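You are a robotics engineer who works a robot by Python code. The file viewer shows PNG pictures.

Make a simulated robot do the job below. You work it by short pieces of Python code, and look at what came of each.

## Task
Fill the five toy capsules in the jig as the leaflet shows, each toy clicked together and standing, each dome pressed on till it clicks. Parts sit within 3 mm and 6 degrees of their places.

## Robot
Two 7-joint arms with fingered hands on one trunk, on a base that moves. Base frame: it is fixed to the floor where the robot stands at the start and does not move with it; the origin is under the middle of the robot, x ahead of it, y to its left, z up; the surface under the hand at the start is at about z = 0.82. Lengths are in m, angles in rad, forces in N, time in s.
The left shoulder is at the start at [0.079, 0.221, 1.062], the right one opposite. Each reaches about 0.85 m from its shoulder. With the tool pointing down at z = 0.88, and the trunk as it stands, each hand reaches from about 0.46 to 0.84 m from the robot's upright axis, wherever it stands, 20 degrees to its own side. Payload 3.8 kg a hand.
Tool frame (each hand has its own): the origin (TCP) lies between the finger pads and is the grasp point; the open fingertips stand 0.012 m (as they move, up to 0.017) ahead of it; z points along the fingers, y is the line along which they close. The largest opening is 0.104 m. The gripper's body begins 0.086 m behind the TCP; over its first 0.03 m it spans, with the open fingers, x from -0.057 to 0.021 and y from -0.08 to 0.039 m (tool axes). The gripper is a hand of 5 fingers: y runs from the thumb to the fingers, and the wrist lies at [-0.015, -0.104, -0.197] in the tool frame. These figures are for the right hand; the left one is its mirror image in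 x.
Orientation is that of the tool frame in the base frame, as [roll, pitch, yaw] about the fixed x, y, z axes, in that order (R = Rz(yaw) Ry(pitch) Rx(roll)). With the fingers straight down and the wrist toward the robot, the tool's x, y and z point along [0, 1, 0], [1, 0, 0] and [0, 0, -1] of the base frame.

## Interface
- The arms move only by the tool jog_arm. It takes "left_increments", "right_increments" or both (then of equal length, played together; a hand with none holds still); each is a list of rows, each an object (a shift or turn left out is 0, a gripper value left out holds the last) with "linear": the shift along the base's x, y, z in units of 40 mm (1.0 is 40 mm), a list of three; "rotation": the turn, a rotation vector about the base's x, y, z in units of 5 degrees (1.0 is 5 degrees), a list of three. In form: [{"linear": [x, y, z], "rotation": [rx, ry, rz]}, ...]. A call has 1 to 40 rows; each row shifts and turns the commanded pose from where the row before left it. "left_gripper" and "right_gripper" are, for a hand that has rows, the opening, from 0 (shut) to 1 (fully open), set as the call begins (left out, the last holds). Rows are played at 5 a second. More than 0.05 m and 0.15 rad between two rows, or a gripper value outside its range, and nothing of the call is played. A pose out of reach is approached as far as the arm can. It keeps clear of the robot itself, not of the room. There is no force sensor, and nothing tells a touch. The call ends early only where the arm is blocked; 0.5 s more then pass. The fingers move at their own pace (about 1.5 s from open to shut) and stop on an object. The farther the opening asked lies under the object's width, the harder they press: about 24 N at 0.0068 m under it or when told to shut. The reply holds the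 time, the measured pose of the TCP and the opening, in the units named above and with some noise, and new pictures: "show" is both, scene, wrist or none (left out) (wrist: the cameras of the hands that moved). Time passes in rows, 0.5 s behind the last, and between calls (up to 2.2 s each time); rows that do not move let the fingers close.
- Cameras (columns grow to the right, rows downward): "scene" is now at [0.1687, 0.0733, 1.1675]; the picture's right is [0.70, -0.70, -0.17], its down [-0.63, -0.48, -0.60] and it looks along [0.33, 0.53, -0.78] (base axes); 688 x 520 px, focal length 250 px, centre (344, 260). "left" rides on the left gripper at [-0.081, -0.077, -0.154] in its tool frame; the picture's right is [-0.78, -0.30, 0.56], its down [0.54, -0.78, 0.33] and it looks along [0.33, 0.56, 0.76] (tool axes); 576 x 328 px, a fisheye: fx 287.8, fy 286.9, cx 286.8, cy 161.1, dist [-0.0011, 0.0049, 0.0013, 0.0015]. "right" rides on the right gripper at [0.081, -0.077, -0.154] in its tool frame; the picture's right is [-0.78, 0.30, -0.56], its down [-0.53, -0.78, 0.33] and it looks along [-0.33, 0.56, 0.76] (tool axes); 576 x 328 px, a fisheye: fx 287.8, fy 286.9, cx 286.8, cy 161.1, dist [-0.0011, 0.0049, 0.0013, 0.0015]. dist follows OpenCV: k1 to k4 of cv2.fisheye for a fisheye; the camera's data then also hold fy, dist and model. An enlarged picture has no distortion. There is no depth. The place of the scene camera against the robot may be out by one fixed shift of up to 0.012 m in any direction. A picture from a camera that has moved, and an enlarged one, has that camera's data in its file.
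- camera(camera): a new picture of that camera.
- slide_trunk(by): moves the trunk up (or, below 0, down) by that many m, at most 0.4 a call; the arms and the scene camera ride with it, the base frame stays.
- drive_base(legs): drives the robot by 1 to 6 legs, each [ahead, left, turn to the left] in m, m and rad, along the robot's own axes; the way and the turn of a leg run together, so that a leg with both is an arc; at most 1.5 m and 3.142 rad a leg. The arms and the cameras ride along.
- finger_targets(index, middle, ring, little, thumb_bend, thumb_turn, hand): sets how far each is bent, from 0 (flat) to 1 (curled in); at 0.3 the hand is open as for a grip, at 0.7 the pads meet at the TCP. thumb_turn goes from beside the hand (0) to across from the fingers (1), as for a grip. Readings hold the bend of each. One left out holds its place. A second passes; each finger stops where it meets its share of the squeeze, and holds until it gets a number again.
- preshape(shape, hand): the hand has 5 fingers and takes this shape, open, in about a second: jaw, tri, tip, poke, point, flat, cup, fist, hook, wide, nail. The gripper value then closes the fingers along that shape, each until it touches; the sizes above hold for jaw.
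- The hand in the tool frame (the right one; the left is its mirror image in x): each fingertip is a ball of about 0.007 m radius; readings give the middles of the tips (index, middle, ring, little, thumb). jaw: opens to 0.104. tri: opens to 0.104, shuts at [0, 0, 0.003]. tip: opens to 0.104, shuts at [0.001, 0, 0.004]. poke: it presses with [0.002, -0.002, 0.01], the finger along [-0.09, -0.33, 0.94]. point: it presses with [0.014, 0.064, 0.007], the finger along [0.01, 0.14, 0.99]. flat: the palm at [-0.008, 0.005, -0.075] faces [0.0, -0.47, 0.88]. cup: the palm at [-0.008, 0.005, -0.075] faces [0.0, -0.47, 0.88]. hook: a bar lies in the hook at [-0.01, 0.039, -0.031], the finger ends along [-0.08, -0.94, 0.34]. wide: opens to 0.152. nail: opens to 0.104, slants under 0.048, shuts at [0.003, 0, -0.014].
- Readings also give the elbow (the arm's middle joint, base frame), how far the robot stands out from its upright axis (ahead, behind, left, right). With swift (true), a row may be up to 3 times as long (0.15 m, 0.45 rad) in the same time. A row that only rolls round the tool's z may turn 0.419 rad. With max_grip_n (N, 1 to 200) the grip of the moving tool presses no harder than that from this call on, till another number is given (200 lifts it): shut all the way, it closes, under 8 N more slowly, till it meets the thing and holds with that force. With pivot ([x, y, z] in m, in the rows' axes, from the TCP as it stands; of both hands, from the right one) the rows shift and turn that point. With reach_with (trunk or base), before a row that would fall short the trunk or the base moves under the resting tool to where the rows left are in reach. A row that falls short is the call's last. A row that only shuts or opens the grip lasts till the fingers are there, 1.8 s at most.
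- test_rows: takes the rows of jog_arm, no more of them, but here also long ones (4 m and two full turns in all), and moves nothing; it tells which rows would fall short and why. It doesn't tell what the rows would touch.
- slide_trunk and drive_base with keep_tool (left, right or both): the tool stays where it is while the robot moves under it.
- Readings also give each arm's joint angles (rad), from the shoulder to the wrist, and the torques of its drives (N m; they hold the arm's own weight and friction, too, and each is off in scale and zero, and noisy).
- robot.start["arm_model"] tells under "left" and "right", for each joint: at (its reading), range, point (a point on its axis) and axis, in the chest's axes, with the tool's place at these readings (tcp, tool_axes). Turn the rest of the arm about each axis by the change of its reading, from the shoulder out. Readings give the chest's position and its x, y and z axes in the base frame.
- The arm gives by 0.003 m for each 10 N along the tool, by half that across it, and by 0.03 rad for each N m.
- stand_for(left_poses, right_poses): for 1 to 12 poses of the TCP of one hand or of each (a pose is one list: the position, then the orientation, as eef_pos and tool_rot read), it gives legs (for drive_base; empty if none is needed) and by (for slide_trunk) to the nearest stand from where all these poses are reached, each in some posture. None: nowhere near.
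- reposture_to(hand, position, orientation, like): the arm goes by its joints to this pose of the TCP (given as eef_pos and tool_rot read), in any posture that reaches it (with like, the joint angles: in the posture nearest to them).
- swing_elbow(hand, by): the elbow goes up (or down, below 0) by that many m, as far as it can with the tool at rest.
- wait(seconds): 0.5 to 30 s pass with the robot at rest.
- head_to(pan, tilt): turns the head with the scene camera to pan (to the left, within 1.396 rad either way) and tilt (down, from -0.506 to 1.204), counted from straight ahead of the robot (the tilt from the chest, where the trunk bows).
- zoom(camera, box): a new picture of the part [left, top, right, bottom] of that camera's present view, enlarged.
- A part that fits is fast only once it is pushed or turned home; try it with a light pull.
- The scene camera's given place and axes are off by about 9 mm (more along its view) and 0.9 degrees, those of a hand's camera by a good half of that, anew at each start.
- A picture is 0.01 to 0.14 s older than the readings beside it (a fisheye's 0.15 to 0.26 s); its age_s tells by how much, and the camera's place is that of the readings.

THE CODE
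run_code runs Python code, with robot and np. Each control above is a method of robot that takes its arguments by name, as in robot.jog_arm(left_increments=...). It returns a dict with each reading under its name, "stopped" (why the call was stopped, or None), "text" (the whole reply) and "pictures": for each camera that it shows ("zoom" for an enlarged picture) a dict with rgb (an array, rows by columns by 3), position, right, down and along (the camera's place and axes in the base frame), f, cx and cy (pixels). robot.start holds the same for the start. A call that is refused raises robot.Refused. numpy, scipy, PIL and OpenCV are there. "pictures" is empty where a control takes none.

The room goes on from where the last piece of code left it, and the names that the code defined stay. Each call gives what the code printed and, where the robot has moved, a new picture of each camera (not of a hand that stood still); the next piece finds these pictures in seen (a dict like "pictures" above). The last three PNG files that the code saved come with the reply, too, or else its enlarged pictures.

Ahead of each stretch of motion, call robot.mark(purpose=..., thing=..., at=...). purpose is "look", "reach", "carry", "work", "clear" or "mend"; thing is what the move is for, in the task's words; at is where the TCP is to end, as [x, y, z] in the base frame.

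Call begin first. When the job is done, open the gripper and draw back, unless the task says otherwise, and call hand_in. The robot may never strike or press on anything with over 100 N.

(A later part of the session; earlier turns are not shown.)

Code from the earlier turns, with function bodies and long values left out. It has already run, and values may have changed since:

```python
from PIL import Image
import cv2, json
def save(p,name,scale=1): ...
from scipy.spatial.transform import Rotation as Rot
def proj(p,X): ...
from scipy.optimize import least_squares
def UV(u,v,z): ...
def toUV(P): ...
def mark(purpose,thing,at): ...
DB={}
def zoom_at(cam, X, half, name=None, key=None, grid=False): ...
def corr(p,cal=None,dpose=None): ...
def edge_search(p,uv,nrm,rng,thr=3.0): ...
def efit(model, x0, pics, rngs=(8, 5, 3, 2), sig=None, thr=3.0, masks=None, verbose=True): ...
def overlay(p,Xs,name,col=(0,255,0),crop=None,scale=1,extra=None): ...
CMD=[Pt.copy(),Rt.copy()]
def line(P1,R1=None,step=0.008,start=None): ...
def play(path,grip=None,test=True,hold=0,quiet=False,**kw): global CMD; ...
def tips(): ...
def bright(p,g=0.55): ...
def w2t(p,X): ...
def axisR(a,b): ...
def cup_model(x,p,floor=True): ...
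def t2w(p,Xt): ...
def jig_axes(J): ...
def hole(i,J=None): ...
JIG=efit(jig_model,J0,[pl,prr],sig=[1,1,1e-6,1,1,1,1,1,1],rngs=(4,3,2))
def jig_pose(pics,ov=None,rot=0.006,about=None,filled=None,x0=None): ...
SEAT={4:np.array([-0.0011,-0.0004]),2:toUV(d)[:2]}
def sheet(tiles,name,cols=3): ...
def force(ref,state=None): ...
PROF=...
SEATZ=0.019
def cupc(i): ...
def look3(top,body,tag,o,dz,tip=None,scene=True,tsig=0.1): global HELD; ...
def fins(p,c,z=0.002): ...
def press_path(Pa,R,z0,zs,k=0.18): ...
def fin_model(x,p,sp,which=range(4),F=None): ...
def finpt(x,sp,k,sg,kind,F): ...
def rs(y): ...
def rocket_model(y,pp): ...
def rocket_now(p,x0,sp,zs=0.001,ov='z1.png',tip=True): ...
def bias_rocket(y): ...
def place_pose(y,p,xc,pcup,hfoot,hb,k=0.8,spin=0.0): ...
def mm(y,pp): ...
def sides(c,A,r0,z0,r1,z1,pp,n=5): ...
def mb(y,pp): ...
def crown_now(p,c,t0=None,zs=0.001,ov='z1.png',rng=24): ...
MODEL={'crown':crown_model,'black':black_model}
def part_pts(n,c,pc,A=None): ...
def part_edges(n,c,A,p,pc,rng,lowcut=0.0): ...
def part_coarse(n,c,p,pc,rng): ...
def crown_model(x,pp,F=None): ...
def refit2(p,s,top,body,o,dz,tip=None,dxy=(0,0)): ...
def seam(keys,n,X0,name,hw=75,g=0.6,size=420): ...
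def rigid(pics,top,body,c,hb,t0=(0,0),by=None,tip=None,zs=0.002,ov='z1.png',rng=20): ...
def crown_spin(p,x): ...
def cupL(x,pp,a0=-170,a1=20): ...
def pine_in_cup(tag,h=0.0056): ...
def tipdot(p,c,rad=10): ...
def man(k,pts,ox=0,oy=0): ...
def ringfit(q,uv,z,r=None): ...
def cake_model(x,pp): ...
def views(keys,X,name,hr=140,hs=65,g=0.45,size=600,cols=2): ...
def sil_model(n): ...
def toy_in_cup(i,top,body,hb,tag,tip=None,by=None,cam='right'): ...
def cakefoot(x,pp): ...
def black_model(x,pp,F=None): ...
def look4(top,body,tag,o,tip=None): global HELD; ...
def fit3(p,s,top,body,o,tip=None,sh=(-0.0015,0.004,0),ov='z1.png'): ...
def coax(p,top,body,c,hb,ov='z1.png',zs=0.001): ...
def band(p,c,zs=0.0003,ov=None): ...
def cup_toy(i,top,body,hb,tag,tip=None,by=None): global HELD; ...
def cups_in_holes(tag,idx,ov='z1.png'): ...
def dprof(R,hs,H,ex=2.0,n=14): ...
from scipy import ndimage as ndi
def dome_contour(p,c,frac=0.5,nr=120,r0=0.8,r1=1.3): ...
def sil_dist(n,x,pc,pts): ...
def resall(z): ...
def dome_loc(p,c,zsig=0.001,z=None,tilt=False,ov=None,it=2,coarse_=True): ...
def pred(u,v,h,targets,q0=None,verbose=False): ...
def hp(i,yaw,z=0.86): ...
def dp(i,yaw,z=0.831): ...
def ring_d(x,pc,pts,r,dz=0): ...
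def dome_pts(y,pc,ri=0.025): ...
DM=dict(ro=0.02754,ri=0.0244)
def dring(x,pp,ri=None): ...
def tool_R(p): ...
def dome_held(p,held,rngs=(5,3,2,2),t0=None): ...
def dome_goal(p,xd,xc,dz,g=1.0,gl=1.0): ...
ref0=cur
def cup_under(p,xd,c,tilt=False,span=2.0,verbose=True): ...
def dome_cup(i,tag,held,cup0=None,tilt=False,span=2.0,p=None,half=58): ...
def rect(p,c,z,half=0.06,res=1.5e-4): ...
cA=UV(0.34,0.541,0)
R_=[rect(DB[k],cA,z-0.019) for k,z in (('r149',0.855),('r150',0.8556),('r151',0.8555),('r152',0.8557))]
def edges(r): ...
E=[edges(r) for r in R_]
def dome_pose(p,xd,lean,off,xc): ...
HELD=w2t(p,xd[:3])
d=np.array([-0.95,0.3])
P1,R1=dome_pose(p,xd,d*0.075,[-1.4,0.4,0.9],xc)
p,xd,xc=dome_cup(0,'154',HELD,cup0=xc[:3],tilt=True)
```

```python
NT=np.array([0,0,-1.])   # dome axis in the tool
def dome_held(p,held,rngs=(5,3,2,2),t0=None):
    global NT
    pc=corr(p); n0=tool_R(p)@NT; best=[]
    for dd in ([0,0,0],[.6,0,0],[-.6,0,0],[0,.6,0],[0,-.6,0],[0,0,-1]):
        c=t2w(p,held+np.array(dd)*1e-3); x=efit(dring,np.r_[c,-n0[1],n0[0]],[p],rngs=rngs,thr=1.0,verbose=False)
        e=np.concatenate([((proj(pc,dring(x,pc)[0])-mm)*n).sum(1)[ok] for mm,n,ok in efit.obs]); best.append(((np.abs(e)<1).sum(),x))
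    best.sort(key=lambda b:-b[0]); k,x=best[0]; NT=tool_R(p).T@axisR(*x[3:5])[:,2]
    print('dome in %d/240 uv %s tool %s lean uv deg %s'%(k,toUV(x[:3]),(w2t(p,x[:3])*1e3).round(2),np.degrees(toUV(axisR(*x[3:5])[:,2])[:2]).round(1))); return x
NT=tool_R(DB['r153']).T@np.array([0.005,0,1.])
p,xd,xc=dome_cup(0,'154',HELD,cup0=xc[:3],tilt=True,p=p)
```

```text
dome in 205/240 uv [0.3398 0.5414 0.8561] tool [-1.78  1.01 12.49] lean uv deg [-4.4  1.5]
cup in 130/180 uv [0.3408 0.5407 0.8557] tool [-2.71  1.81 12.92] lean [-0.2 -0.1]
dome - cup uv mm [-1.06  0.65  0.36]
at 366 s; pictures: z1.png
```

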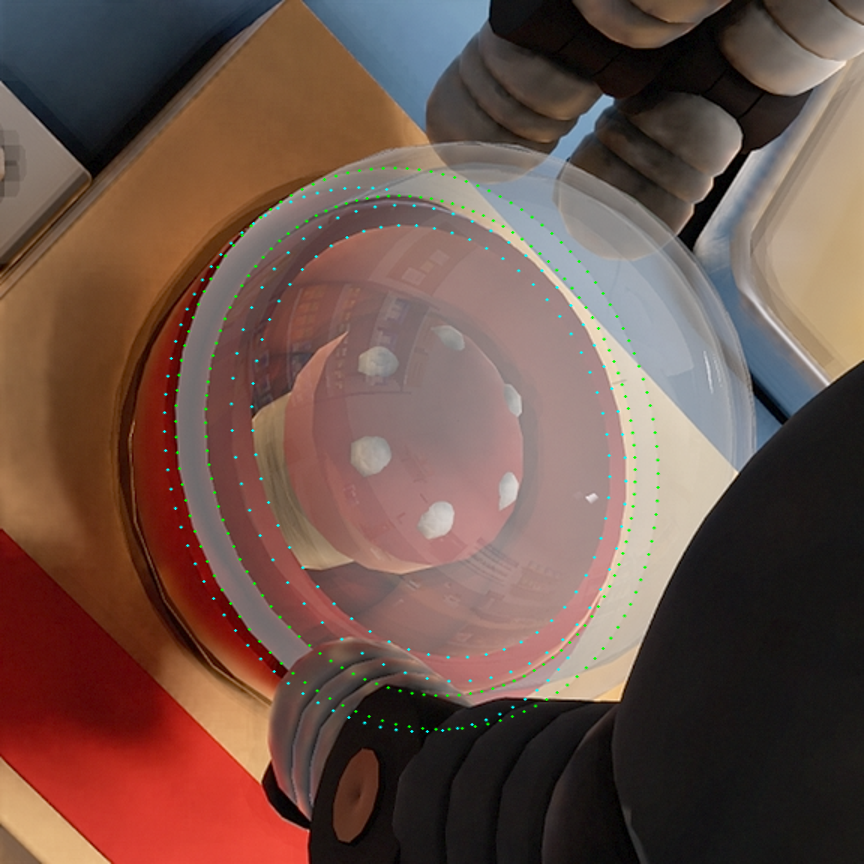

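```python
HELD=w2t(p,xd[:3]); d=np.array([-0.95,0.32])
mark('work','dome on the red cup',CMD[0]+UV(0.002,-0.001,-0.012))
path=[dome_pose(p,xd,d*t,off,xc) for t,off in [(0.08,[0.8,-0.3,0.1]),(0.075,[0.8,-0.3,-0.8]),(0.055,[0.7,-0.3,-2.0]),(0.03,[0.5,-0.2,-3.3]),(0.0,[0.3,-0.1,-4.6])]]
play(path,hold=2); force(ref0)
p,xd,xc=dome_cup(0,'155',HELD,cup0=xc[:3],tilt=True)
```

```text
t 368.0 cmd [0.3393 0.5401 0.8642] rd-cmd [3.  2.  0.7] cam-cmd [2.  0.8 1.4] rot [  7.   2. -13.] [  7.   2. -10.] w 0.047
dtau [-1.37 -0.11 -1.13 -0.31  0.38  0.04  0.05] force on hand N [-0.3 -1.1  3.7]
dome in 197/240 uv [0.3428 0.5397 0.8537] tool [-1.97  0.93 11.92] lean uv deg [-0.7  1.4]
cup in 104/180 uv [0.3432 0.5395 0.8557] tool [-2.17  1.29  9.85] lean [2.4 0.7]
dome - cup uv mm [-0.4   0.17 -2.07]
at 368 s; pictures: scene, right, z1.png
```

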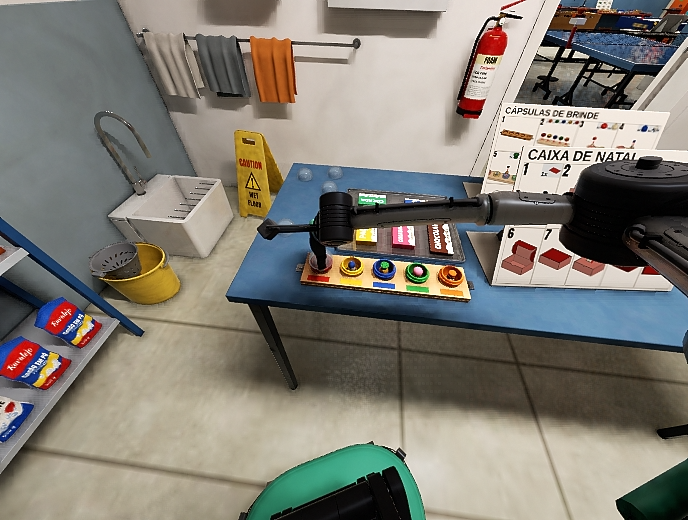

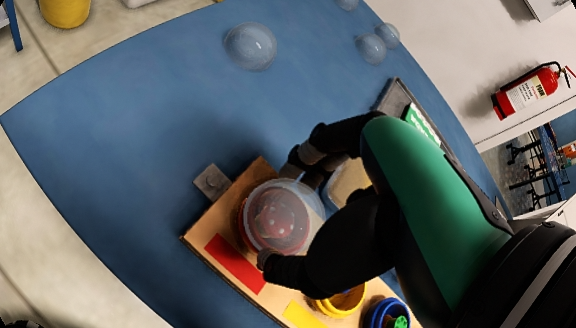

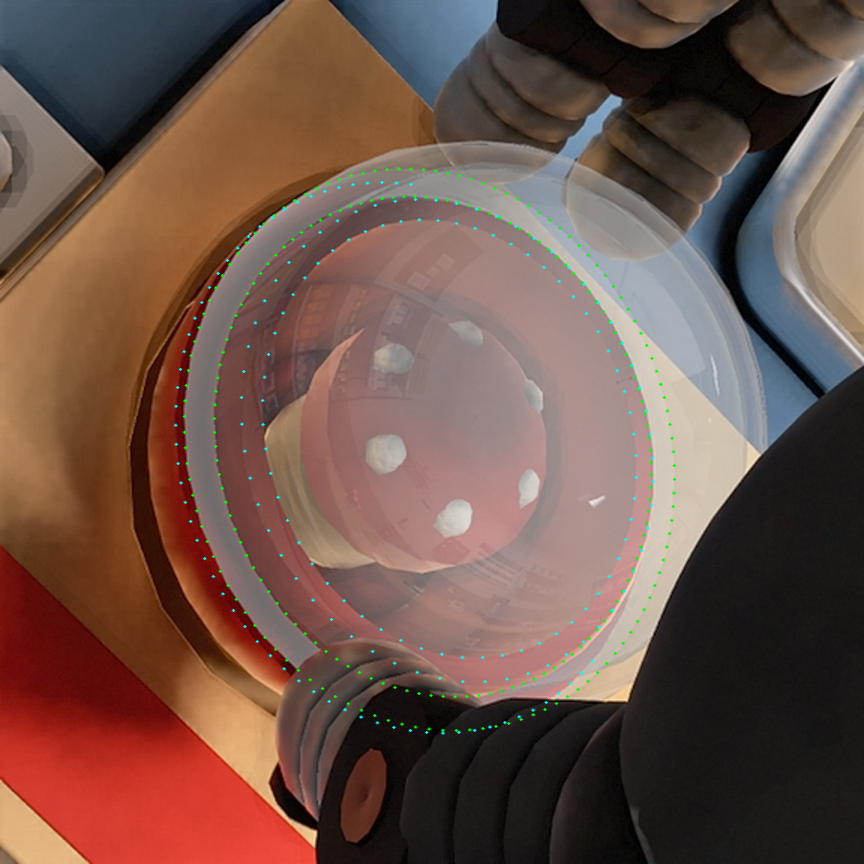

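```python
HELD=w2t(p,xd[:3]); P0=CMD[0].copy()
path=[(P0+UV(-0.0012,0.0002,0.0),CMD[1]),(P0+UV(-0.0022,0.0004,-0.001),CMD[1]),(P0+UV(-0.0027,0.0005,-0.003),CMD[1])]
play(path,hold=2); force(ref0); tips()
p,xd,xc=dome_cup(0,'156',HELD,cup0=xc[:3]+UV(-0.001,0,0),tilt=True)
```

```text
t 369.1 cmd [0.3366 0.5406 0.8612] rd-cmd [3.6 1.3 4.4] cam-cmd [3.4 1.7 4.2] rot [  9.  -4. -12.] [ 12.  -2. -12.] w 0.0471
dtau [-3.78 -0.96 -3.13 -0.17  1.15  0.01 -0.04] force on hand N [ 1.3 -1.   8.3]
tips [[8.6, 30.2, 4.7], [-9.6, 31.1, 4.1], [0.1, -30.8, 3.3]] bend [0.52, 0.51, 1.0, 1.0, 0.52, 1.0]
dome in 192/240 uv [0.3417 0.5406 0.854 ] tool [-2.5   1.01 11.35] lean uv deg [-1.4  1.6]
cup in 105/180 uv [0.342  0.5405 0.8563] tool [-2.67  1.25  9.04] lean [1.8 0.4]
dome - cup uv mm [-0.27  0.18 -2.3 ]
at 369 s; pictures: scene, z1.png
```

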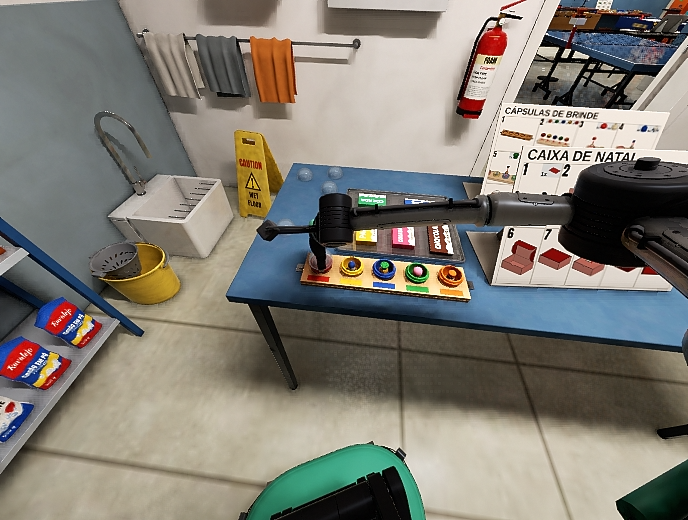

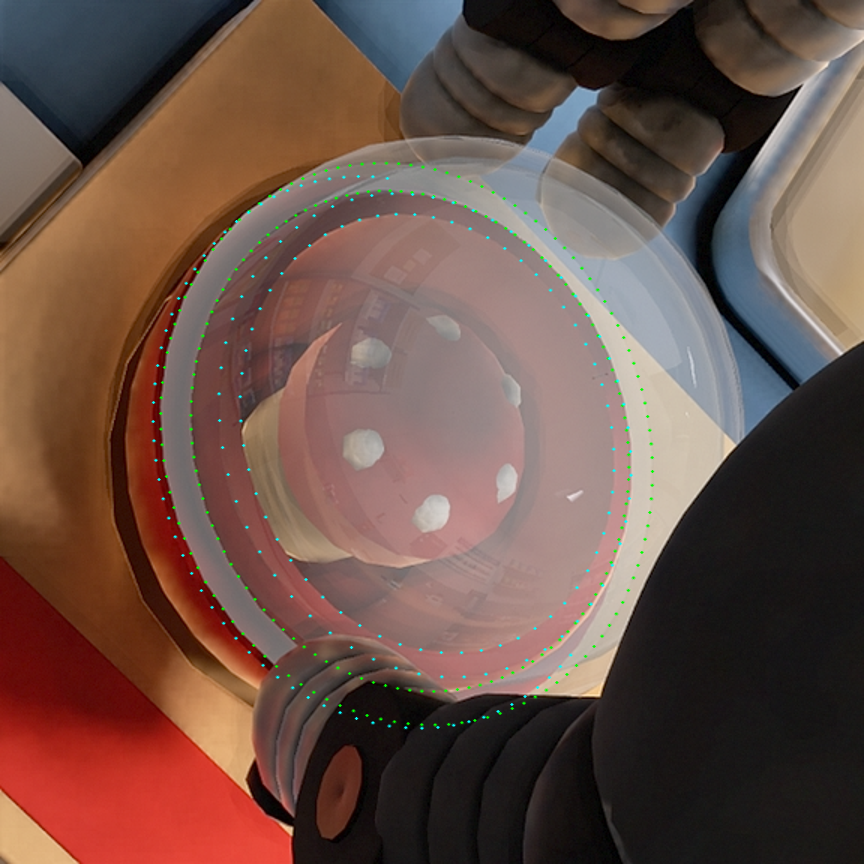

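```python
HELD=w2t(p,xd[:3]); P0=CMD[0].copy()
path=[(P0+UV(-0.0002*k,0.0,-0.00125*k),CMD[1]) for k in (1,2,3,4)]
play(path,hold=2,grip=0.036,max_grip_n=18); force(ref0); tips()
p,xd,xc=dome_cup(0,'157',HELD,cup0=xc[:3]+UV(-0.0005,0,0),tilt=True)
```

```text
t 370.4 cmd [0.3358 0.5406 0.8562] rd-cmd [4.4 2.  8.6] cam-cmd [2.3 3.4 7.9] rot [ 15. -10. -12.] [ 16.  -8. -12.] w 0.0442
dtau [-7.04 -1.41 -5.84  0.19  2.26  0.09 -0.03] force on hand N [ 3.  -1.9 14.9]
tips [[8.7, 29.6, 3.9], [-10.0, 30.7, 2.8], [0.1, -30.8, 3.3]] bend [0.53, 0.52, 1.0, 1.0, 0.55, 1.0]
dome in 198/240 uv [0.3406 0.5416 0.8527] tool [-3.32  1.4  11.31] lean uv deg [-2.9  3.1]
cup in 95/180 uv [0.3408 0.5414 0.8553] tool [-3.48  1.63  8.78] lean [0.8 0.4]
dome - cup uv mm [-0.23  0.19 -2.53]
at 370 s; pictures: scene, z1.png
```

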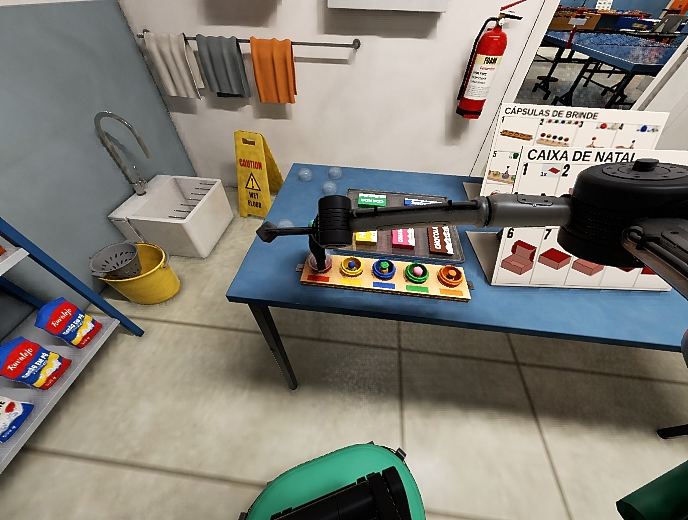

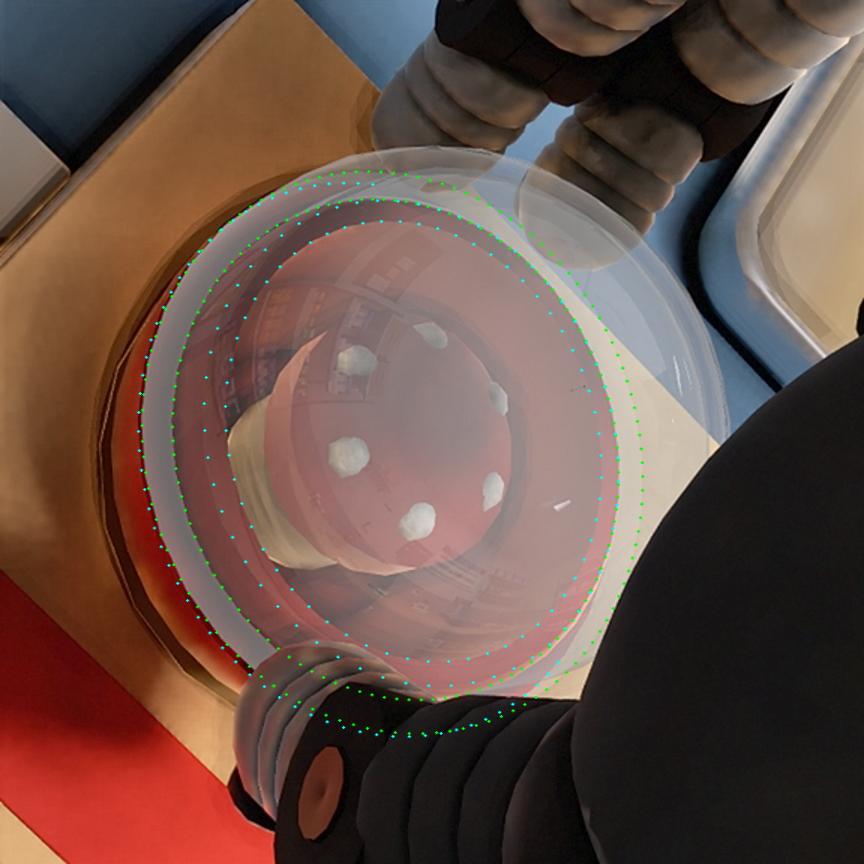

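```python
def hole_seen(i,tag,p=None,ov=None):
    q=zoom_at('right',hole(i)-jig_axes(JIG)[0]*0.015+jig_axes(JIG)[1]*0.012,85,None,'r%s_j'%tag) if p is None else p
    f=jig_pose([q],about=hole(i),ov=ov); return f(hole(i))
h=hole_seen(0,'157',ov='z2.png'); 
def in_hole(xc,h):
    n=axisR(*xc[3:5])[:,2]; print('cup rim - hole',(toUV(xc[:3]-h)*1e3).round(1),'cup base - hole',(toUV(xc[:3]-n*0.026-h)*1e3).round(1)[:2])
in_hole(xc,h); print(SEATZ,SEAT)
```

```text
jig n 45 med 0.17 shift [-0.3  1.1 -0.5] rot [-0.3  0.4  2.5]
cup rim - hole [ 0.6  0.4 19.3] cup base - hole [0.2 0.2]
0.019 {4: array([ 0.0015, -0.002 ]), 2: array([0.0014, 0.0015]), 1: array([-0.0011,  0.0001]), 0: array([0.    , 0.0008]), 3: array([-0.0003,  0.0002])}
at 370 s; pictures: z2.png
```

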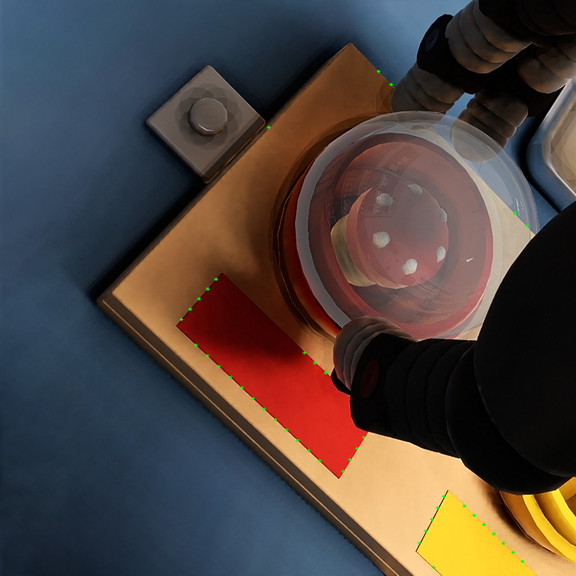

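```python
HELD=w2t(p,xd[:3]); P0,R0=CMD[0].copy(),CMD[1].copy()
mark('mend','dome on the red cup',P0+UV(0.003,0.0005,0.006))
def leaned(R,l): 
    nt=UV(l[0],l[1],1); return Rot.from_rotvec(np.cross([0,0,1.],nt)).as_matrix()@R
def about(P,R,R2,held): return (P+R@held-R2@held,R2)
path=[(P0+UV(0.0012,0.0005,0.005),R0),about(P0+UV(0.0022,0.001,0.0095),R0,leaned(R0,(-0.02,0.01)),HELD),about(P0+UV(0.0022,0.0012,0.0117),R0,leaned(R0,(-0.055,0.028)),HELD)]
play(path,hold=2); force(ref0); tips()
NT=tool_R(p).T@axisR(*xd[3:5])[:,2]*0.7+0.3*np.array([0,0,-1.])
p,xd,xc=dome_cup(0,'158',HELD+[0.0006,0,0.0005],cup0=xc[:3],tilt=True)
```

```text
t 371.5 cmd [0.3373 0.5421 0.8677] rd-cmd [ 2.6  2.5 -0.7] cam-cmd [ 1.5  1.7 -1.6] rot [ 11.  -1. -14.] [ 12.  -1. -12.] w 0.0435
dtau [-0.46 -1.31 -0.32 -0.27 -0.02  0.03 -0.03] force on hand N [-0.3 -0.4  1. ]
tips [[8.7, 29.6, 3.9], [-8.8, 31.1, 3.7], [-0.3, -28.7, 3.0]] bend [0.52, 0.52, 1.0, 1.0, 0.55, 1.0]
dome in 205/240 uv [0.3417 0.5416 0.8536] tool [-2.79  1.29 12.65] lean uv deg [-3.6  3.3]
cup in 127/180 uv [0.342  0.5412 0.8545] tool [-3.24  1.53 11.76] lean [-0.1 -0.2]
dome - cup uv mm [-0.3   0.37 -0.91]
at 372 s; pictures: scene, z1.png
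```

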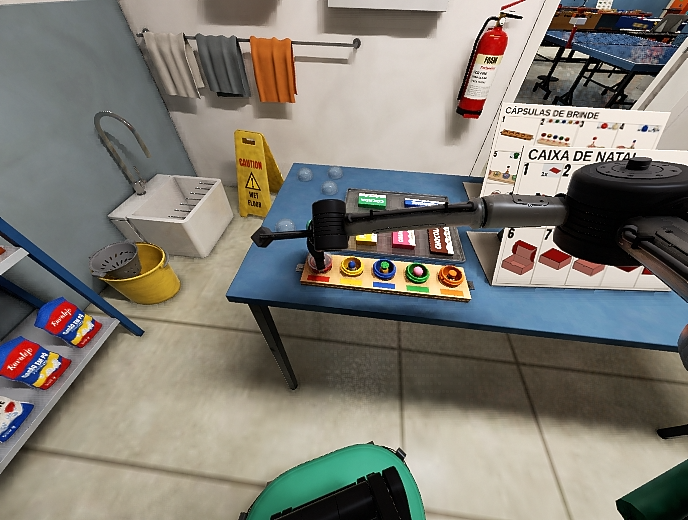

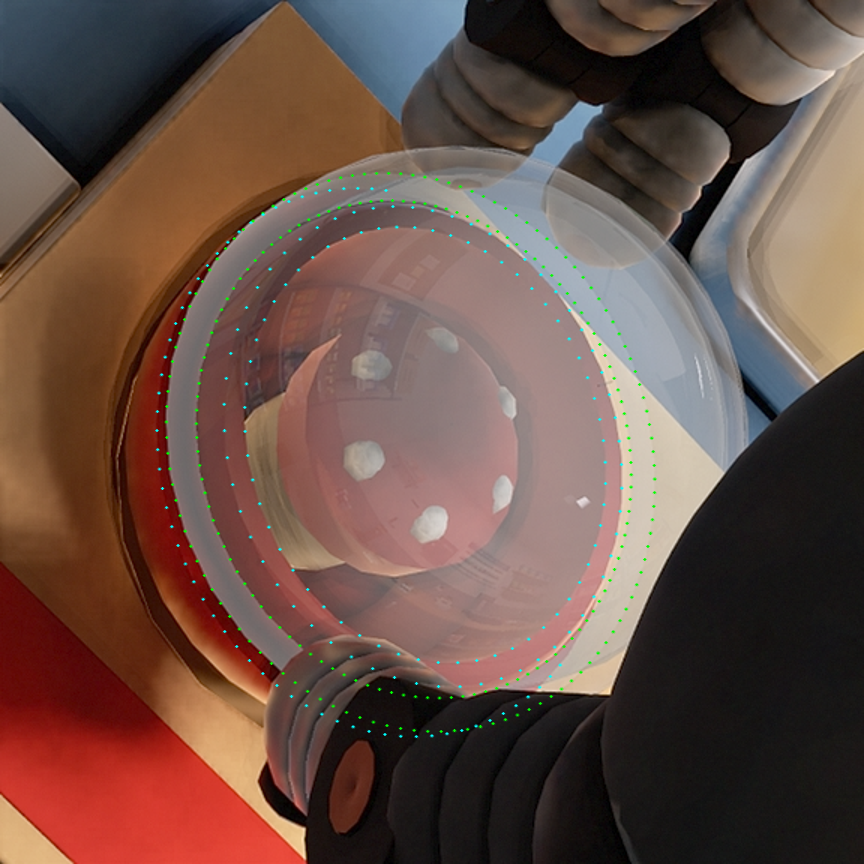

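```python
HELD=w2t(p,xd[:3]); P0,R0=CMD[0].copy(),CMD[1].copy()
play([(P0+UV(0.0008,-0.0008,0.0003),R0),(P0+UV(0.0016,-0.0016,0.0005),R0)],hold=2); force(ref0)
p,xd,xc=dome_cup(0,'159',HELD,cup0=xc[:3],tilt=True); h=hole_seen(0,'159'); in_hole(xc,h)
```

```text
t 372.6 cmd [0.3389 0.5405 0.8682] rd-cmd [1.1 1.9 0.7] cam-cmd [1.9 1.4 1.3] rot [ 11.  -1. -12.] [ 13.  -1. -12.] w 0.0439
dtau [-0.11 -0.71 -0.19 -0.12 -0.12 -0.01  0.04] force on hand N [-0.5 -0.6  0.4]
dome in 206/240 uv [0.3437 0.5397 0.8568] tool [-2.82  1.36 12.85] lean uv deg [-3.6  3.3]
cup in 65/180 uv [0.3436 0.5406 0.8557] tool [-1.95  1.48 13.94] lean [0.5 2.8]
dome - cup uv mm [ 0.07 -0.88  1.08]
jig n 58 med 0.22 shift [ 1.6 -0.2  0.9] rot [-0.5  1.8  1.8]
cup rim - hole [ 1.5  0.9 18.3] cup base - hole [ 1.3 -0.4]
at 373 s; pictures: scene, z1.png
```

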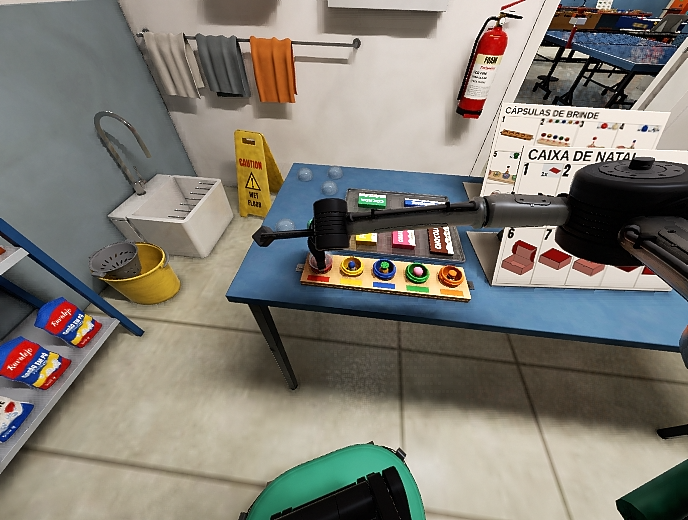

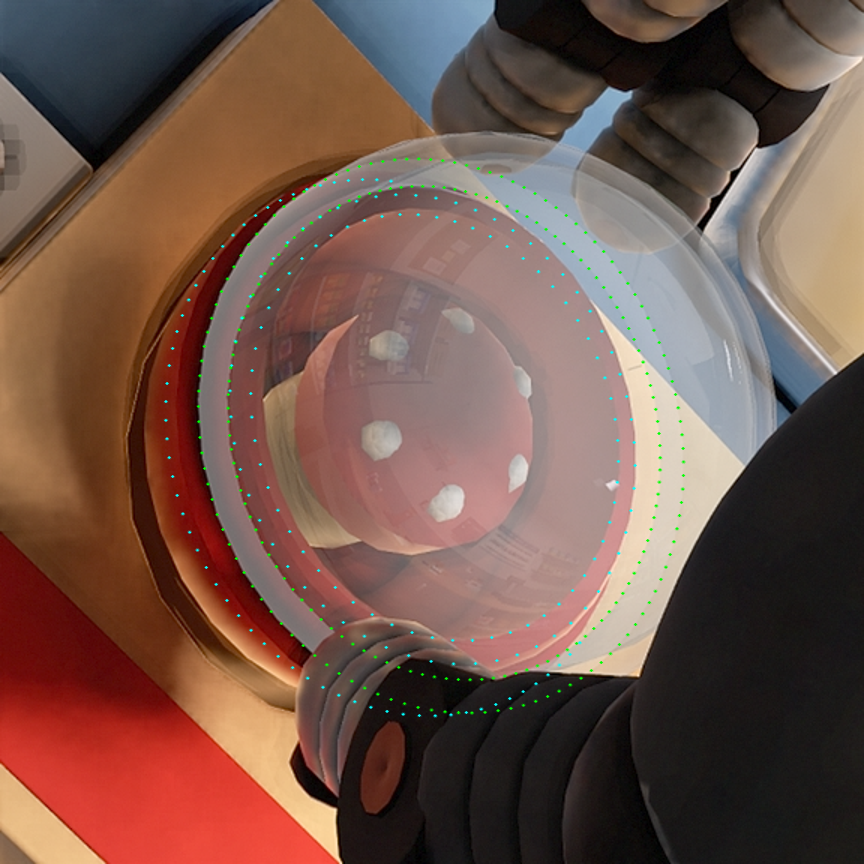

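```python
p,xd,xc=dome_cup(0,'159',w2t(p,xd[:3]),cup0=h+UV(0.001,-0.0005,0.019),tilt=True,p=p); in_hole(xc,h)
```

```text
dome in 206/240 uv [0.3437 0.5397 0.8568] tool [-2.82  1.36 12.85] lean uv deg [-3.6  3.3]
cup in 133/180 uv [0.344  0.5403 0.8564] tool [-2.31  1.79 13.25] lean [ 0.2 -0.8]
dome - cup uv mm [-0.29 -0.61  0.37]
cup rim - hole [ 1.9  0.6 19. ] cup base - hole [1.8 1. ]
at 373 s; pictures: z1.png
```

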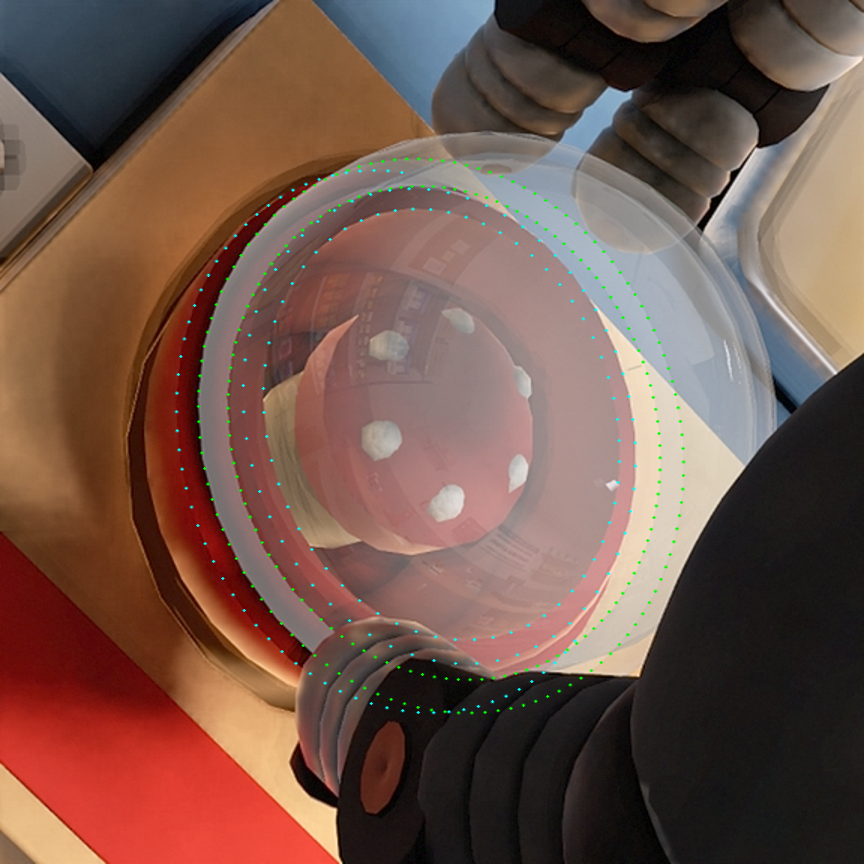

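```python
HELD=w2t(p,xd[:3]); P0,R0=CMD[0].copy(),CMD[1].copy()
mark('work','dome on the red cup',P0+UV(-0.001,-0.001,-0.015))
path=[about(P0+UV(0,-0.0002*k,-0.00105*k),R0,leaned(R0,(0.003*k,-0.003*k)),HELD) for k in (1,2,3,4)]
play(path,hold=2); force(ref0)
def look(i,tag,rel=None):
    global p,xd,xc,h,HELD
    h=hole_seen(i,tag)
    p,xd,xc=dome_cup(i,tag,HELD,cup0=h+UV(*(rel if rel is not None else REL),0)*1e-3+[0,0,SEATZ],tilt=True); in_hole(xc,h); HELD=w2t(p,xd[:3]); REL[:]=toUV(xc[:3]-h)[:2]*1e3
REL=np.array([1.9,0.0])
look(0,'160')
```

```text
t 374.1 cmd [0.3391 0.5396 0.8641] rd-cmd [-0.5  3.4  2. ] cam-cmd [1.8 2.2 1.2] rot [ 11.  -5. -11.] [ 10.  -5. -12.] w 0.0435
dtau [-1.37  0.34 -1.25 -0.38  0.16 -0.13 -0.01] force on hand N [-0.7 -0.   2.9]
jig n 51 med 0.24 shift [ 1.6 -0.  -0.6] rot [-0.5  0.6  1.7]
dome in 209/240 uv [0.3437 0.54   0.8525] tool [-2.53  1.48 12.83] lean uv deg [-3.1  2.4]
cup in 98/180 uv [0.3438 0.5398 0.8549] tool [-2.72  1.64 10.45] lean [ 0.  -0.2]
dome - cup uv mm [-0.08  0.19 -2.38]
cup rim - hole [ 1.6 -0.1 19. ] cup base - hole [ 1.6 -0. ]
at 374 s; pictures: scene, z1.png
```

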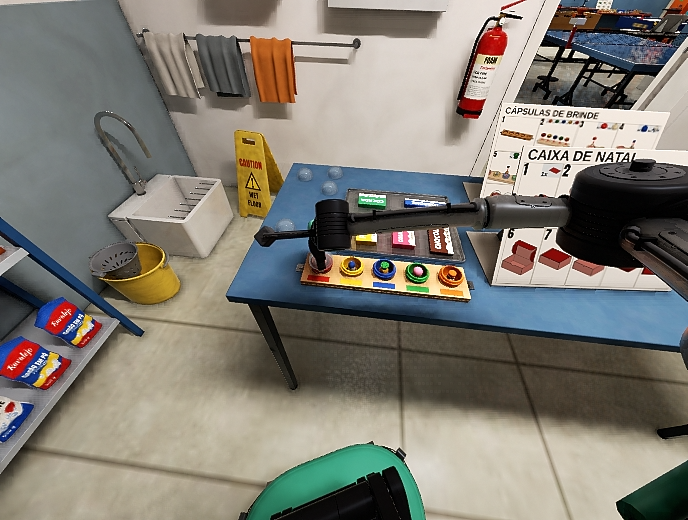

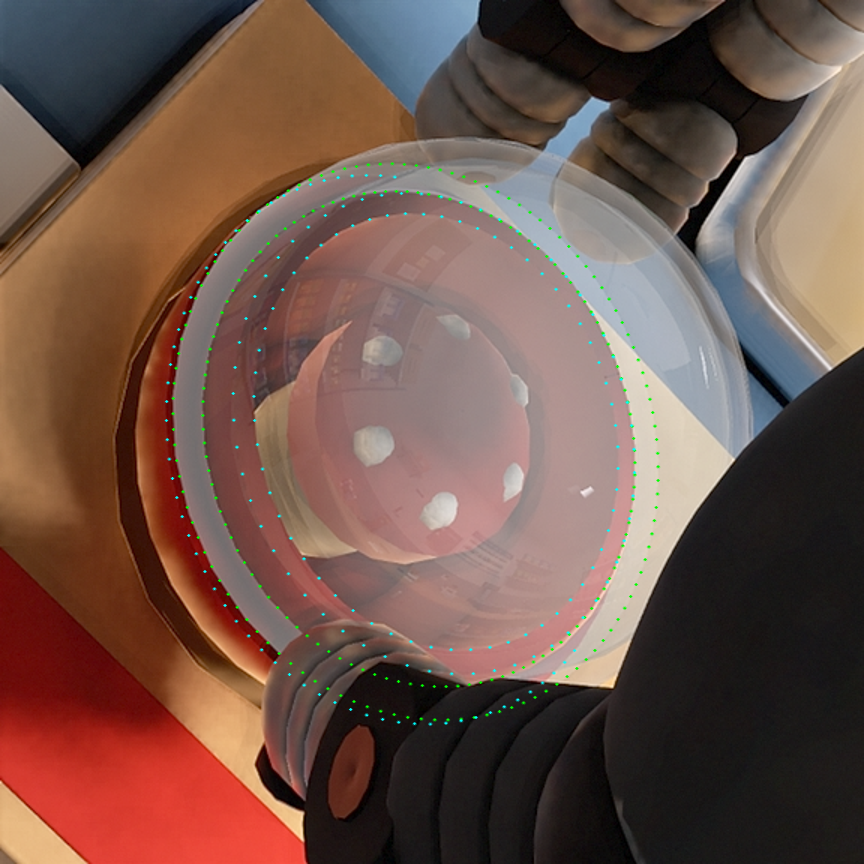

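```python
P0,R0=CMD[0].copy(),CMD[1].copy()
path=[]
for dz,du,l in [(0.3,-0.4,(0.02,-0.016)),(0.8,-0.8,(0.04,-0.032)),(2.5,-1.3,(0.055,-0.044)),(5,-1.8,(0.065,-0.052)),(7.5,-2.3,(0.072,-0.058)),(10,-2.8,(0.078,-0.062)),(12,-3.2,(0.082,-0.065))]:
    path.append(about(P0+UV(du,du*0.3,-dz)*1e-3,R0,leaned(R0,l),HELD))
play(path,hold=2,grip=0.030,max_grip_n=24); force(ref0); tips()
look(0,'161')
```

```text
t 376.0 cmd [0.337  0.5378 0.8523] rd-cmd [ 3.4  4.2 11.7] cam-cmd [ 4.1  3.2 11.9] rot [ 20. -20. -11.] [ 21. -21. -11.] w 0.0416
dtau [-10.55   0.58  -9.65  -1.07   2.77  -0.4   -0.11] force on hand N [ 1.4 -2.3 23.7]
tips [[8.5, 28.2, 3.9], [-8.3, 29.7, 2.9], [-1.3, -30.8, 2.7]] bend [0.53, 0.53, 1.0, 1.0, 0.56, 1.0]
jig n 41 med 0.15 shift [ 1.1 -0.4  0.1] rot [ 0.3 -0.2  1.8]
dome in 138/240 uv [0.3441 0.5386 0.8494] tool [-4.47  2.   14.5 ] lean uv deg [-0.4 -1.5]
cup in 98/180 uv [0.3432 0.5388 0.8556] tool [-3.39  1.31  8.35] lean [0.6 0.3]
dome - cup uv mm [ 0.9  -0.27 -6.21]
cup rim - hole [ 1.5 -0.7 19. ] cup base - hole [ 1.2 -0.9]
at 376 s; pictures: scene, right, z1.png
```

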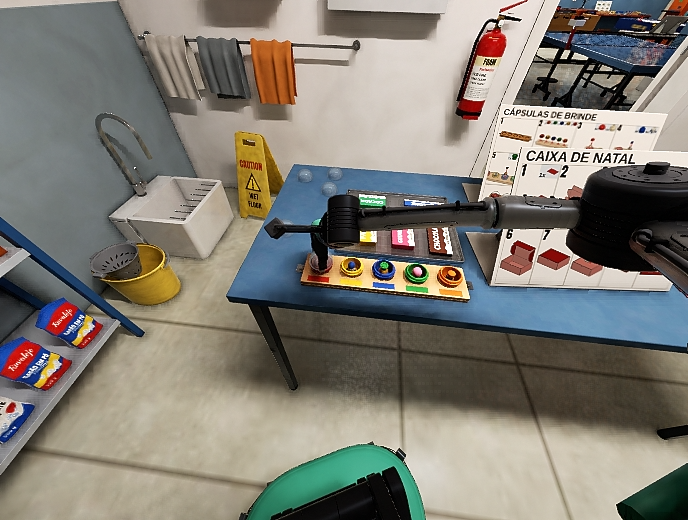

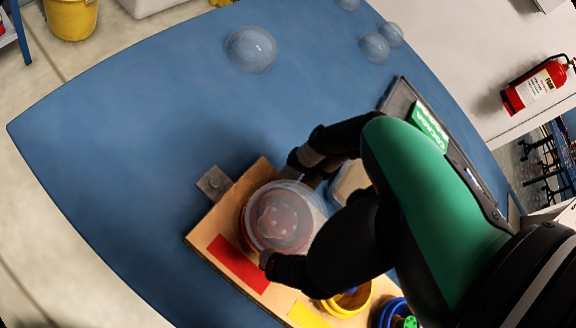

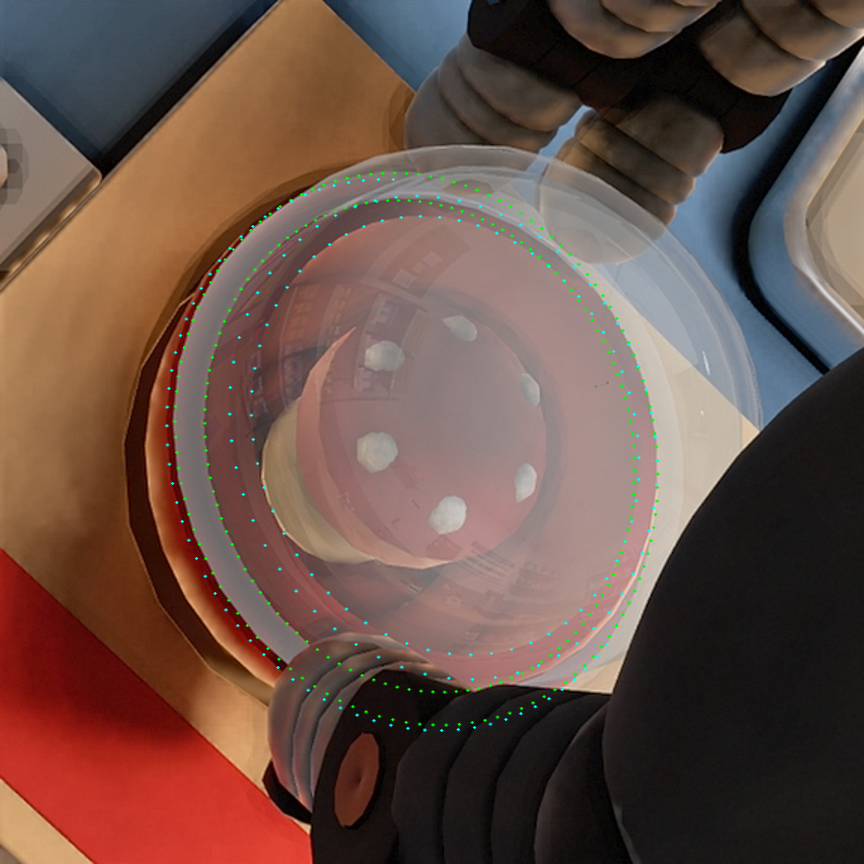

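```python
def dome_multi(p,xc,verbose=True):
    pc=corr(p); best=[]
    for dz in (-2,-4,-6):
        for lu,lv in [(0,0),(-.06,0),(.06,0),(0,.06),(0,-.06),(-.06,.06),(-.03,.03)]:
            n0=UV(lu,lv,1); x=efit(dring,np.r_[xc[:3]+[0,0,dz*1e-3],-n0[1],n0[0]],[p],rngs=(5,3,2,2),thr=0.8,verbose=False)
            e=np.concatenate([((proj(pc,dring(x,pc)[0])-mm)*n).sum(1)[ok] for mm,n,ok in efit.obs]); best.append(((np.abs(e)<0.7).sum(),x))
    best.sort(key=lambda b:-b[0])
    for k,x in best[:1]+[b for b in best if abs(b[1][2]-best[0][1][2])>0.0005][:1]:
        print(k,'dome-cup',(toUV(x[:3]-xc[:3])*1e3).round(2),'lean',np.degrees(toUV(axisR(*x[3:5])[:,2])[:2]).round(1),'tool',(w2t(p,x[:3])*1e3).round(1))
    return best[0][1]
xd=dome_multi(p,xc); pc=corr(p)
overlay(bright(p,0.7),dring(xd,pc)[0],'z1.png',scale=1.5,extra=[(cup_model(xc,pc,False)[0],(0,255,255))])
s_=zoom_at('scene',cupc(0)+[0,0,0.005],20,None,'s161'); save(bright(s_,0.7),'b.png')
```

```text
168 dome-cup [ 0.62 -0.36 -4.01] lean [-2.8  3.5] tool [-4.3  1.7 12.3]
166 dome-cup [-0.03 -0.22 -2.86] lean [-2.1  3. ] tool [-3.8  1.2 11.2]
at 376 s; pictures: z1.png, b.png
```

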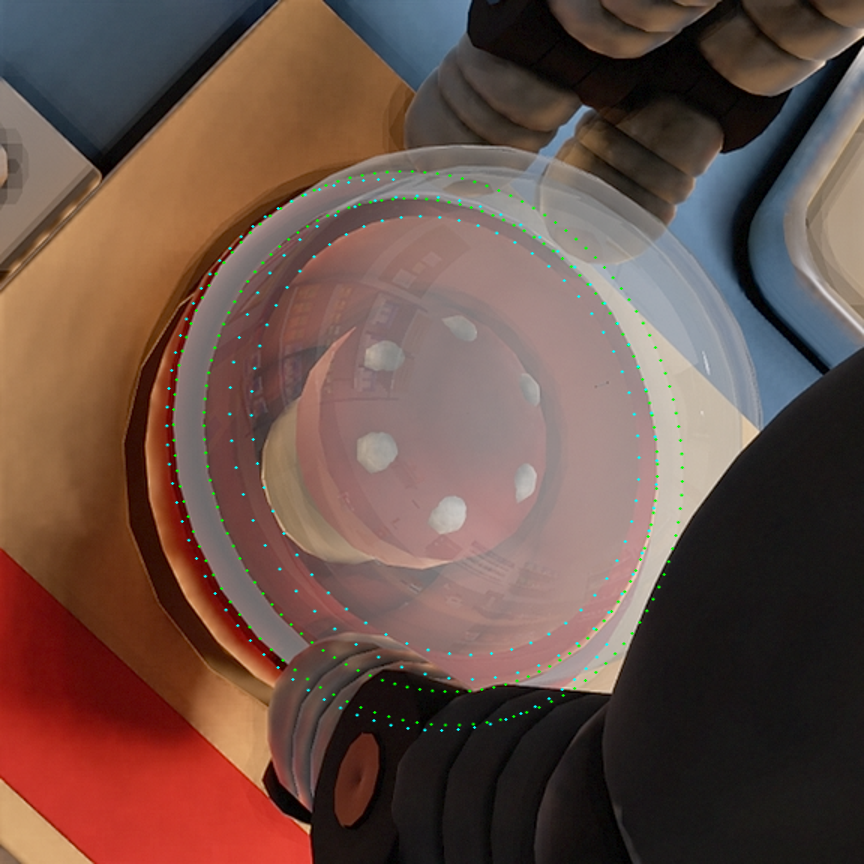

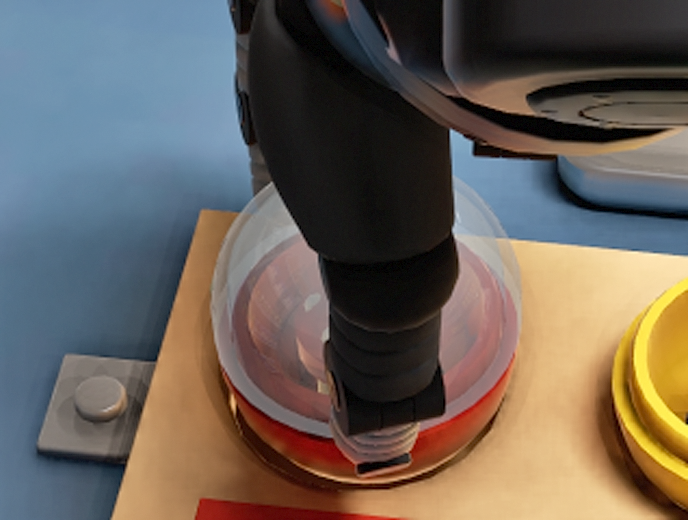

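```python
def dsil(x,pp,prm=None):
    R_,hs,H=DM.get('sil',(27.8,6.3,33.0)) if prm is None else prm
    c=np.array(x[:3]); A=axisR(*x[3:5]); S=c+A[:,2]*(H-R_)*1e-3
    d=S-pp['position']; L=np.linalg.norm(d); d/=L; r=R_*1e-3; e1=A[:,2]-d*(A[:,2]@d); e1/=np.linalg.norm(e1); e2=np.cross(d,e1)
    a=np.radians(np.linspace(-80,80,60))[:,None]; rr=r*np.sqrt(1-(r/L)**2)
    return S-d*r*r/L+rr*(np.cos(a)*e1+np.sin(a)*e2),-np.sin(a)*e1+np.cos(a)*e2
out=[]
for k,held in (('r148b',(-1.6,0.9,12)),('r149',(-1.6,0.96,12.1)),('r150',(-1.95,0.94,12.2)),('r152b',(-2.1,1.0,12.3))):
    pp=DB[k]; NT=np.array([0,0,-1.]); a=dome_held(pp,np.array(held)*1e-3)
    for H0 in (33.0,34.0):
        z=efit(lambda y,q:dsil(a,q,(y[0]*1e3,0,y[1]*1e3)),[0.0276,H0*1e-3],[pp],rngs=(6,4,3,2),thr=1.0,verbose=True); print(k,z*1e3)
```

```text
dome in 222/240 uv [0.2953 0.6617 0.8211] tool [-1.59  0.89 11.9 ] lean uv deg [-0.1  1.6]
fit n 56 med 0.46 in1px 0.73
r148b [26.8501 33.5811]
fit n 56 med 0.47 in1px 0.73
r148b [26.8502 33.5812]
dome in 213/240 uv [0.341  0.5421 0.8773] tool [-1.6   0.96 12.14] lean uv deg [0.  1.5]
fit n 54 med 0.68 in1px 0.74
r149 [27.1255 33.0558]
fit n 54 med 0.61 in1px 0.72
r149 [27.0999 33.0887]
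dome in 203/240 uv [0.3413 0.5396 0.8592] tool [-1.95  0.93 12.16] lean uv deg [-0.   0.4]
fit n 55 med 0.7 in1px 0.6
r150 [26.9037 33.5551]
fit n 55 med 0.69 in1px 0.6
r150 [26.9049 33.5541]
dome in 206/240 uv [0.3401 0.5417 0.8568] tool [-2.12  1.   12.26] lean uv deg [0.5 0.2]
fit n 56 med 1.05 in1px 0.48
r152b [26.7487 33.8371]
fit n 56 med 1.08 in1px 0.43
r152b [26.7681 33.8702]
at 376 s; pictures: none, as the robot has not moved
```

```python
def sil_obs(p,x,rng=4):
    pc=corr(p); X,T=MODEL['dome'](x[:5],pc); A=axisR(*x[3:5]); hgt=(X-x[:3])@A[:,2]; keep=hgt>0.003
    X,T=X[keep],T[keep]; uv=proj(pc,X); t=proj(pc,X+1e-4*T)-uv; t/=np.linalg.norm(t,axis=1)[:,None]; n=np.c_[-t[:,1],t[:,0]]
    m,ok,_=edge_search(p,uv,n,rng,1.5); dark=ndi.binary_dilation(ndi.gaussian_filter(p['rgb'].astype(float).max(2),2)<40,iterations=3)
    mi=np.clip(m.astype(int),0,575); ok&=~dark[mi[:,1],mi[:,0]]
    return m[ok]
PROF['dome']=dprof(27.54,6.5,33.3,2.0); CALD=[]
for k,held in (('r148b',(-1.6,0.9,12)),('r149',(-1.6,0.96,12.1)),('r150',(-1.95,0.94,12.2)),('r152b',(-2.1,1.0,12.3)),('r153',(-1.64,0.82,12.07)),('r158',(-2.79,1.29,12.65))):
    pp=DB[k]; NT=np.array([0,0,-1.]); CALD.append((pp,dome_held(pp,np.array(held)*1e-3)))
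z=np.array([6.5,33.3,2.0])
for it in range(3):
    PROF['dome']=dprof(27.54,*z,n=24); OB=[sil_obs(pp,a,5 if it==0 else 3) for pp,a in CALD]
    def rs(z):
        PROF['dome']=dprof(27.54,*z,n=24); return np.concatenate([sil_dist('dome',a,corr(pp),m) for (pp,a),m in zip(CALD,OB)])
    z=least_squares(rs,z,loss='cauchy',f_scale=0.7).x; e=rs(z); print(z,np.median(np.abs(e)),[np.median(sil_dist('dome',a,corr(pp),m)).round(2) for (pp,a),m in zip(CALD,OB)])
def dome_full(p,x0,rngs=(4,3,2,2),verbose=True):
    pc=corr(p); x=np.array(x0[:5])
    for rng in rngs:
        X,T=dring(x,pc); uv=proj(pc,X); t=proj(pc,X+1e-4*T)-uv; t/=np.linalg.norm(t,axis=1)[:,None]; n=np.c_[-t[:,1],t[:,0]]
        m,ok,_=edge_search(p,uv,n,rng,0.8); ms=sil_obs(p,x,rng+1)
        f=lambda y:np.r_[((proj(pc,dring(y,pc)[0])-m)*n).sum(1)[ok],1.3*sil_dist('dome',y,pc,ms)]
        x=least_squares(f,x,loss='cauchy',f_scale=max(0.5,rng/4),x_scale=[1e-3]*3+[0.03]*2).x
    e=f(x); return x,(np.abs(e[:ok.sum()])<0.7).sum(),(np.abs(e[ok.sum():])<0.9).sum()
for st in ([0.62,-0.36,-4.01,-2.8,3.5],[-0.03,-0.22,-2.86,-2.1,3.0],[-0.1,0.1,-3,-2.5,3.2],[0,0,-4,-1,2]):
    n0=UV(np.radians(st[3]),np.radians(st[4]),1); x,a,b=dome_full(p,np.r_[xc[:3]+UV(*st[:3])*1e-3,-n0[1],n0[0]])
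    print(a,b,'dome-cup',(toUV(x[:3]-xc[:3])*1e3).round(2),'lean',np.degrees(toUV(axisR(*x[3:5])[:,2])[:2]).round(1),'tool',(w2t(p,x[:3])*1e3).round(1))
p2=zoom_at('right',xc[:3],48,None,'r161b'); Image.fromarray(bright(p2,0.7)['rgb']).resize((1152,1152),Image.BICUBIC).save('a.png')
```

```text
dome in 222/240 uv [0.2953 0.6617 0.8211] tool [-1.59  0.89 11.9 ] lean uv deg [-0.1  1.6]
dome in 213/240 uv [0.341  0.5421 0.8773] tool [-1.6   0.96 12.14] lean uv deg [0.  1.5]
dome in 203/240 uv [0.3413 0.5396 0.8592] tool [-1.95  0.93 12.16] lean uv deg [-0.   0.4]
dome in 206/240 uv [0.3401 0.5417 0.8568] tool [-2.12  1.   12.26] lean uv deg [0.5 0.2]
dome in 203/240 uv [0.3399 0.5421 0.8566] tool [-1.65  0.84 12.09] lean uv deg [ 0.4 -0. ]
dome in 206/240 uv [0.3416 0.5416 0.8536] tool [-2.78  1.28 12.64] lean uv deg [-3.6  3.3]
[ 5.1552 36.3261  1.7857] 0.6690324686317126 [np.float64(-0.34), np.float64(-0.32), np.float64(0.24), np.float64(0.14), np.float64(0.36), np.float64(-0.51)]
[ 5.2567 36.3906  1.7769] 0.49240105315823257 [np.float64(-0.34), np.float64(-0.36), np.float64(0.19), np.float64(0.16), np.float64(0.29), np.float64(-0.76)]
[ 5.1953 36.2922  1.7857] 0.4839108462354318 [np.float64(-0.31), np.float64(-0.36), np.float64(0.2), np.float64(0.17), np.float64(0.23), np.float64(-0.77)]
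165 6 dome-cup [ 0.77 -0.43 -4.3 ] lean [-3.   3.5] tool [-4.4  1.9 12.6]
161 8 dome-cup [ 0.71 -0.42 -4.2 ] lean [-3.   3.4] tool [-4.4  1.8 12.5]
161 8 dome-cup [ 0.74 -0.43 -4.26] lean [-3.   3.4] tool [-4.4  1.8 12.5]
132 7 dome-cup [ 0.47 -0.35 -4.09] lean [-2.6  1.9] tool [-4.2  1.6 12.4]
at 376 s; pictures: a.png
```

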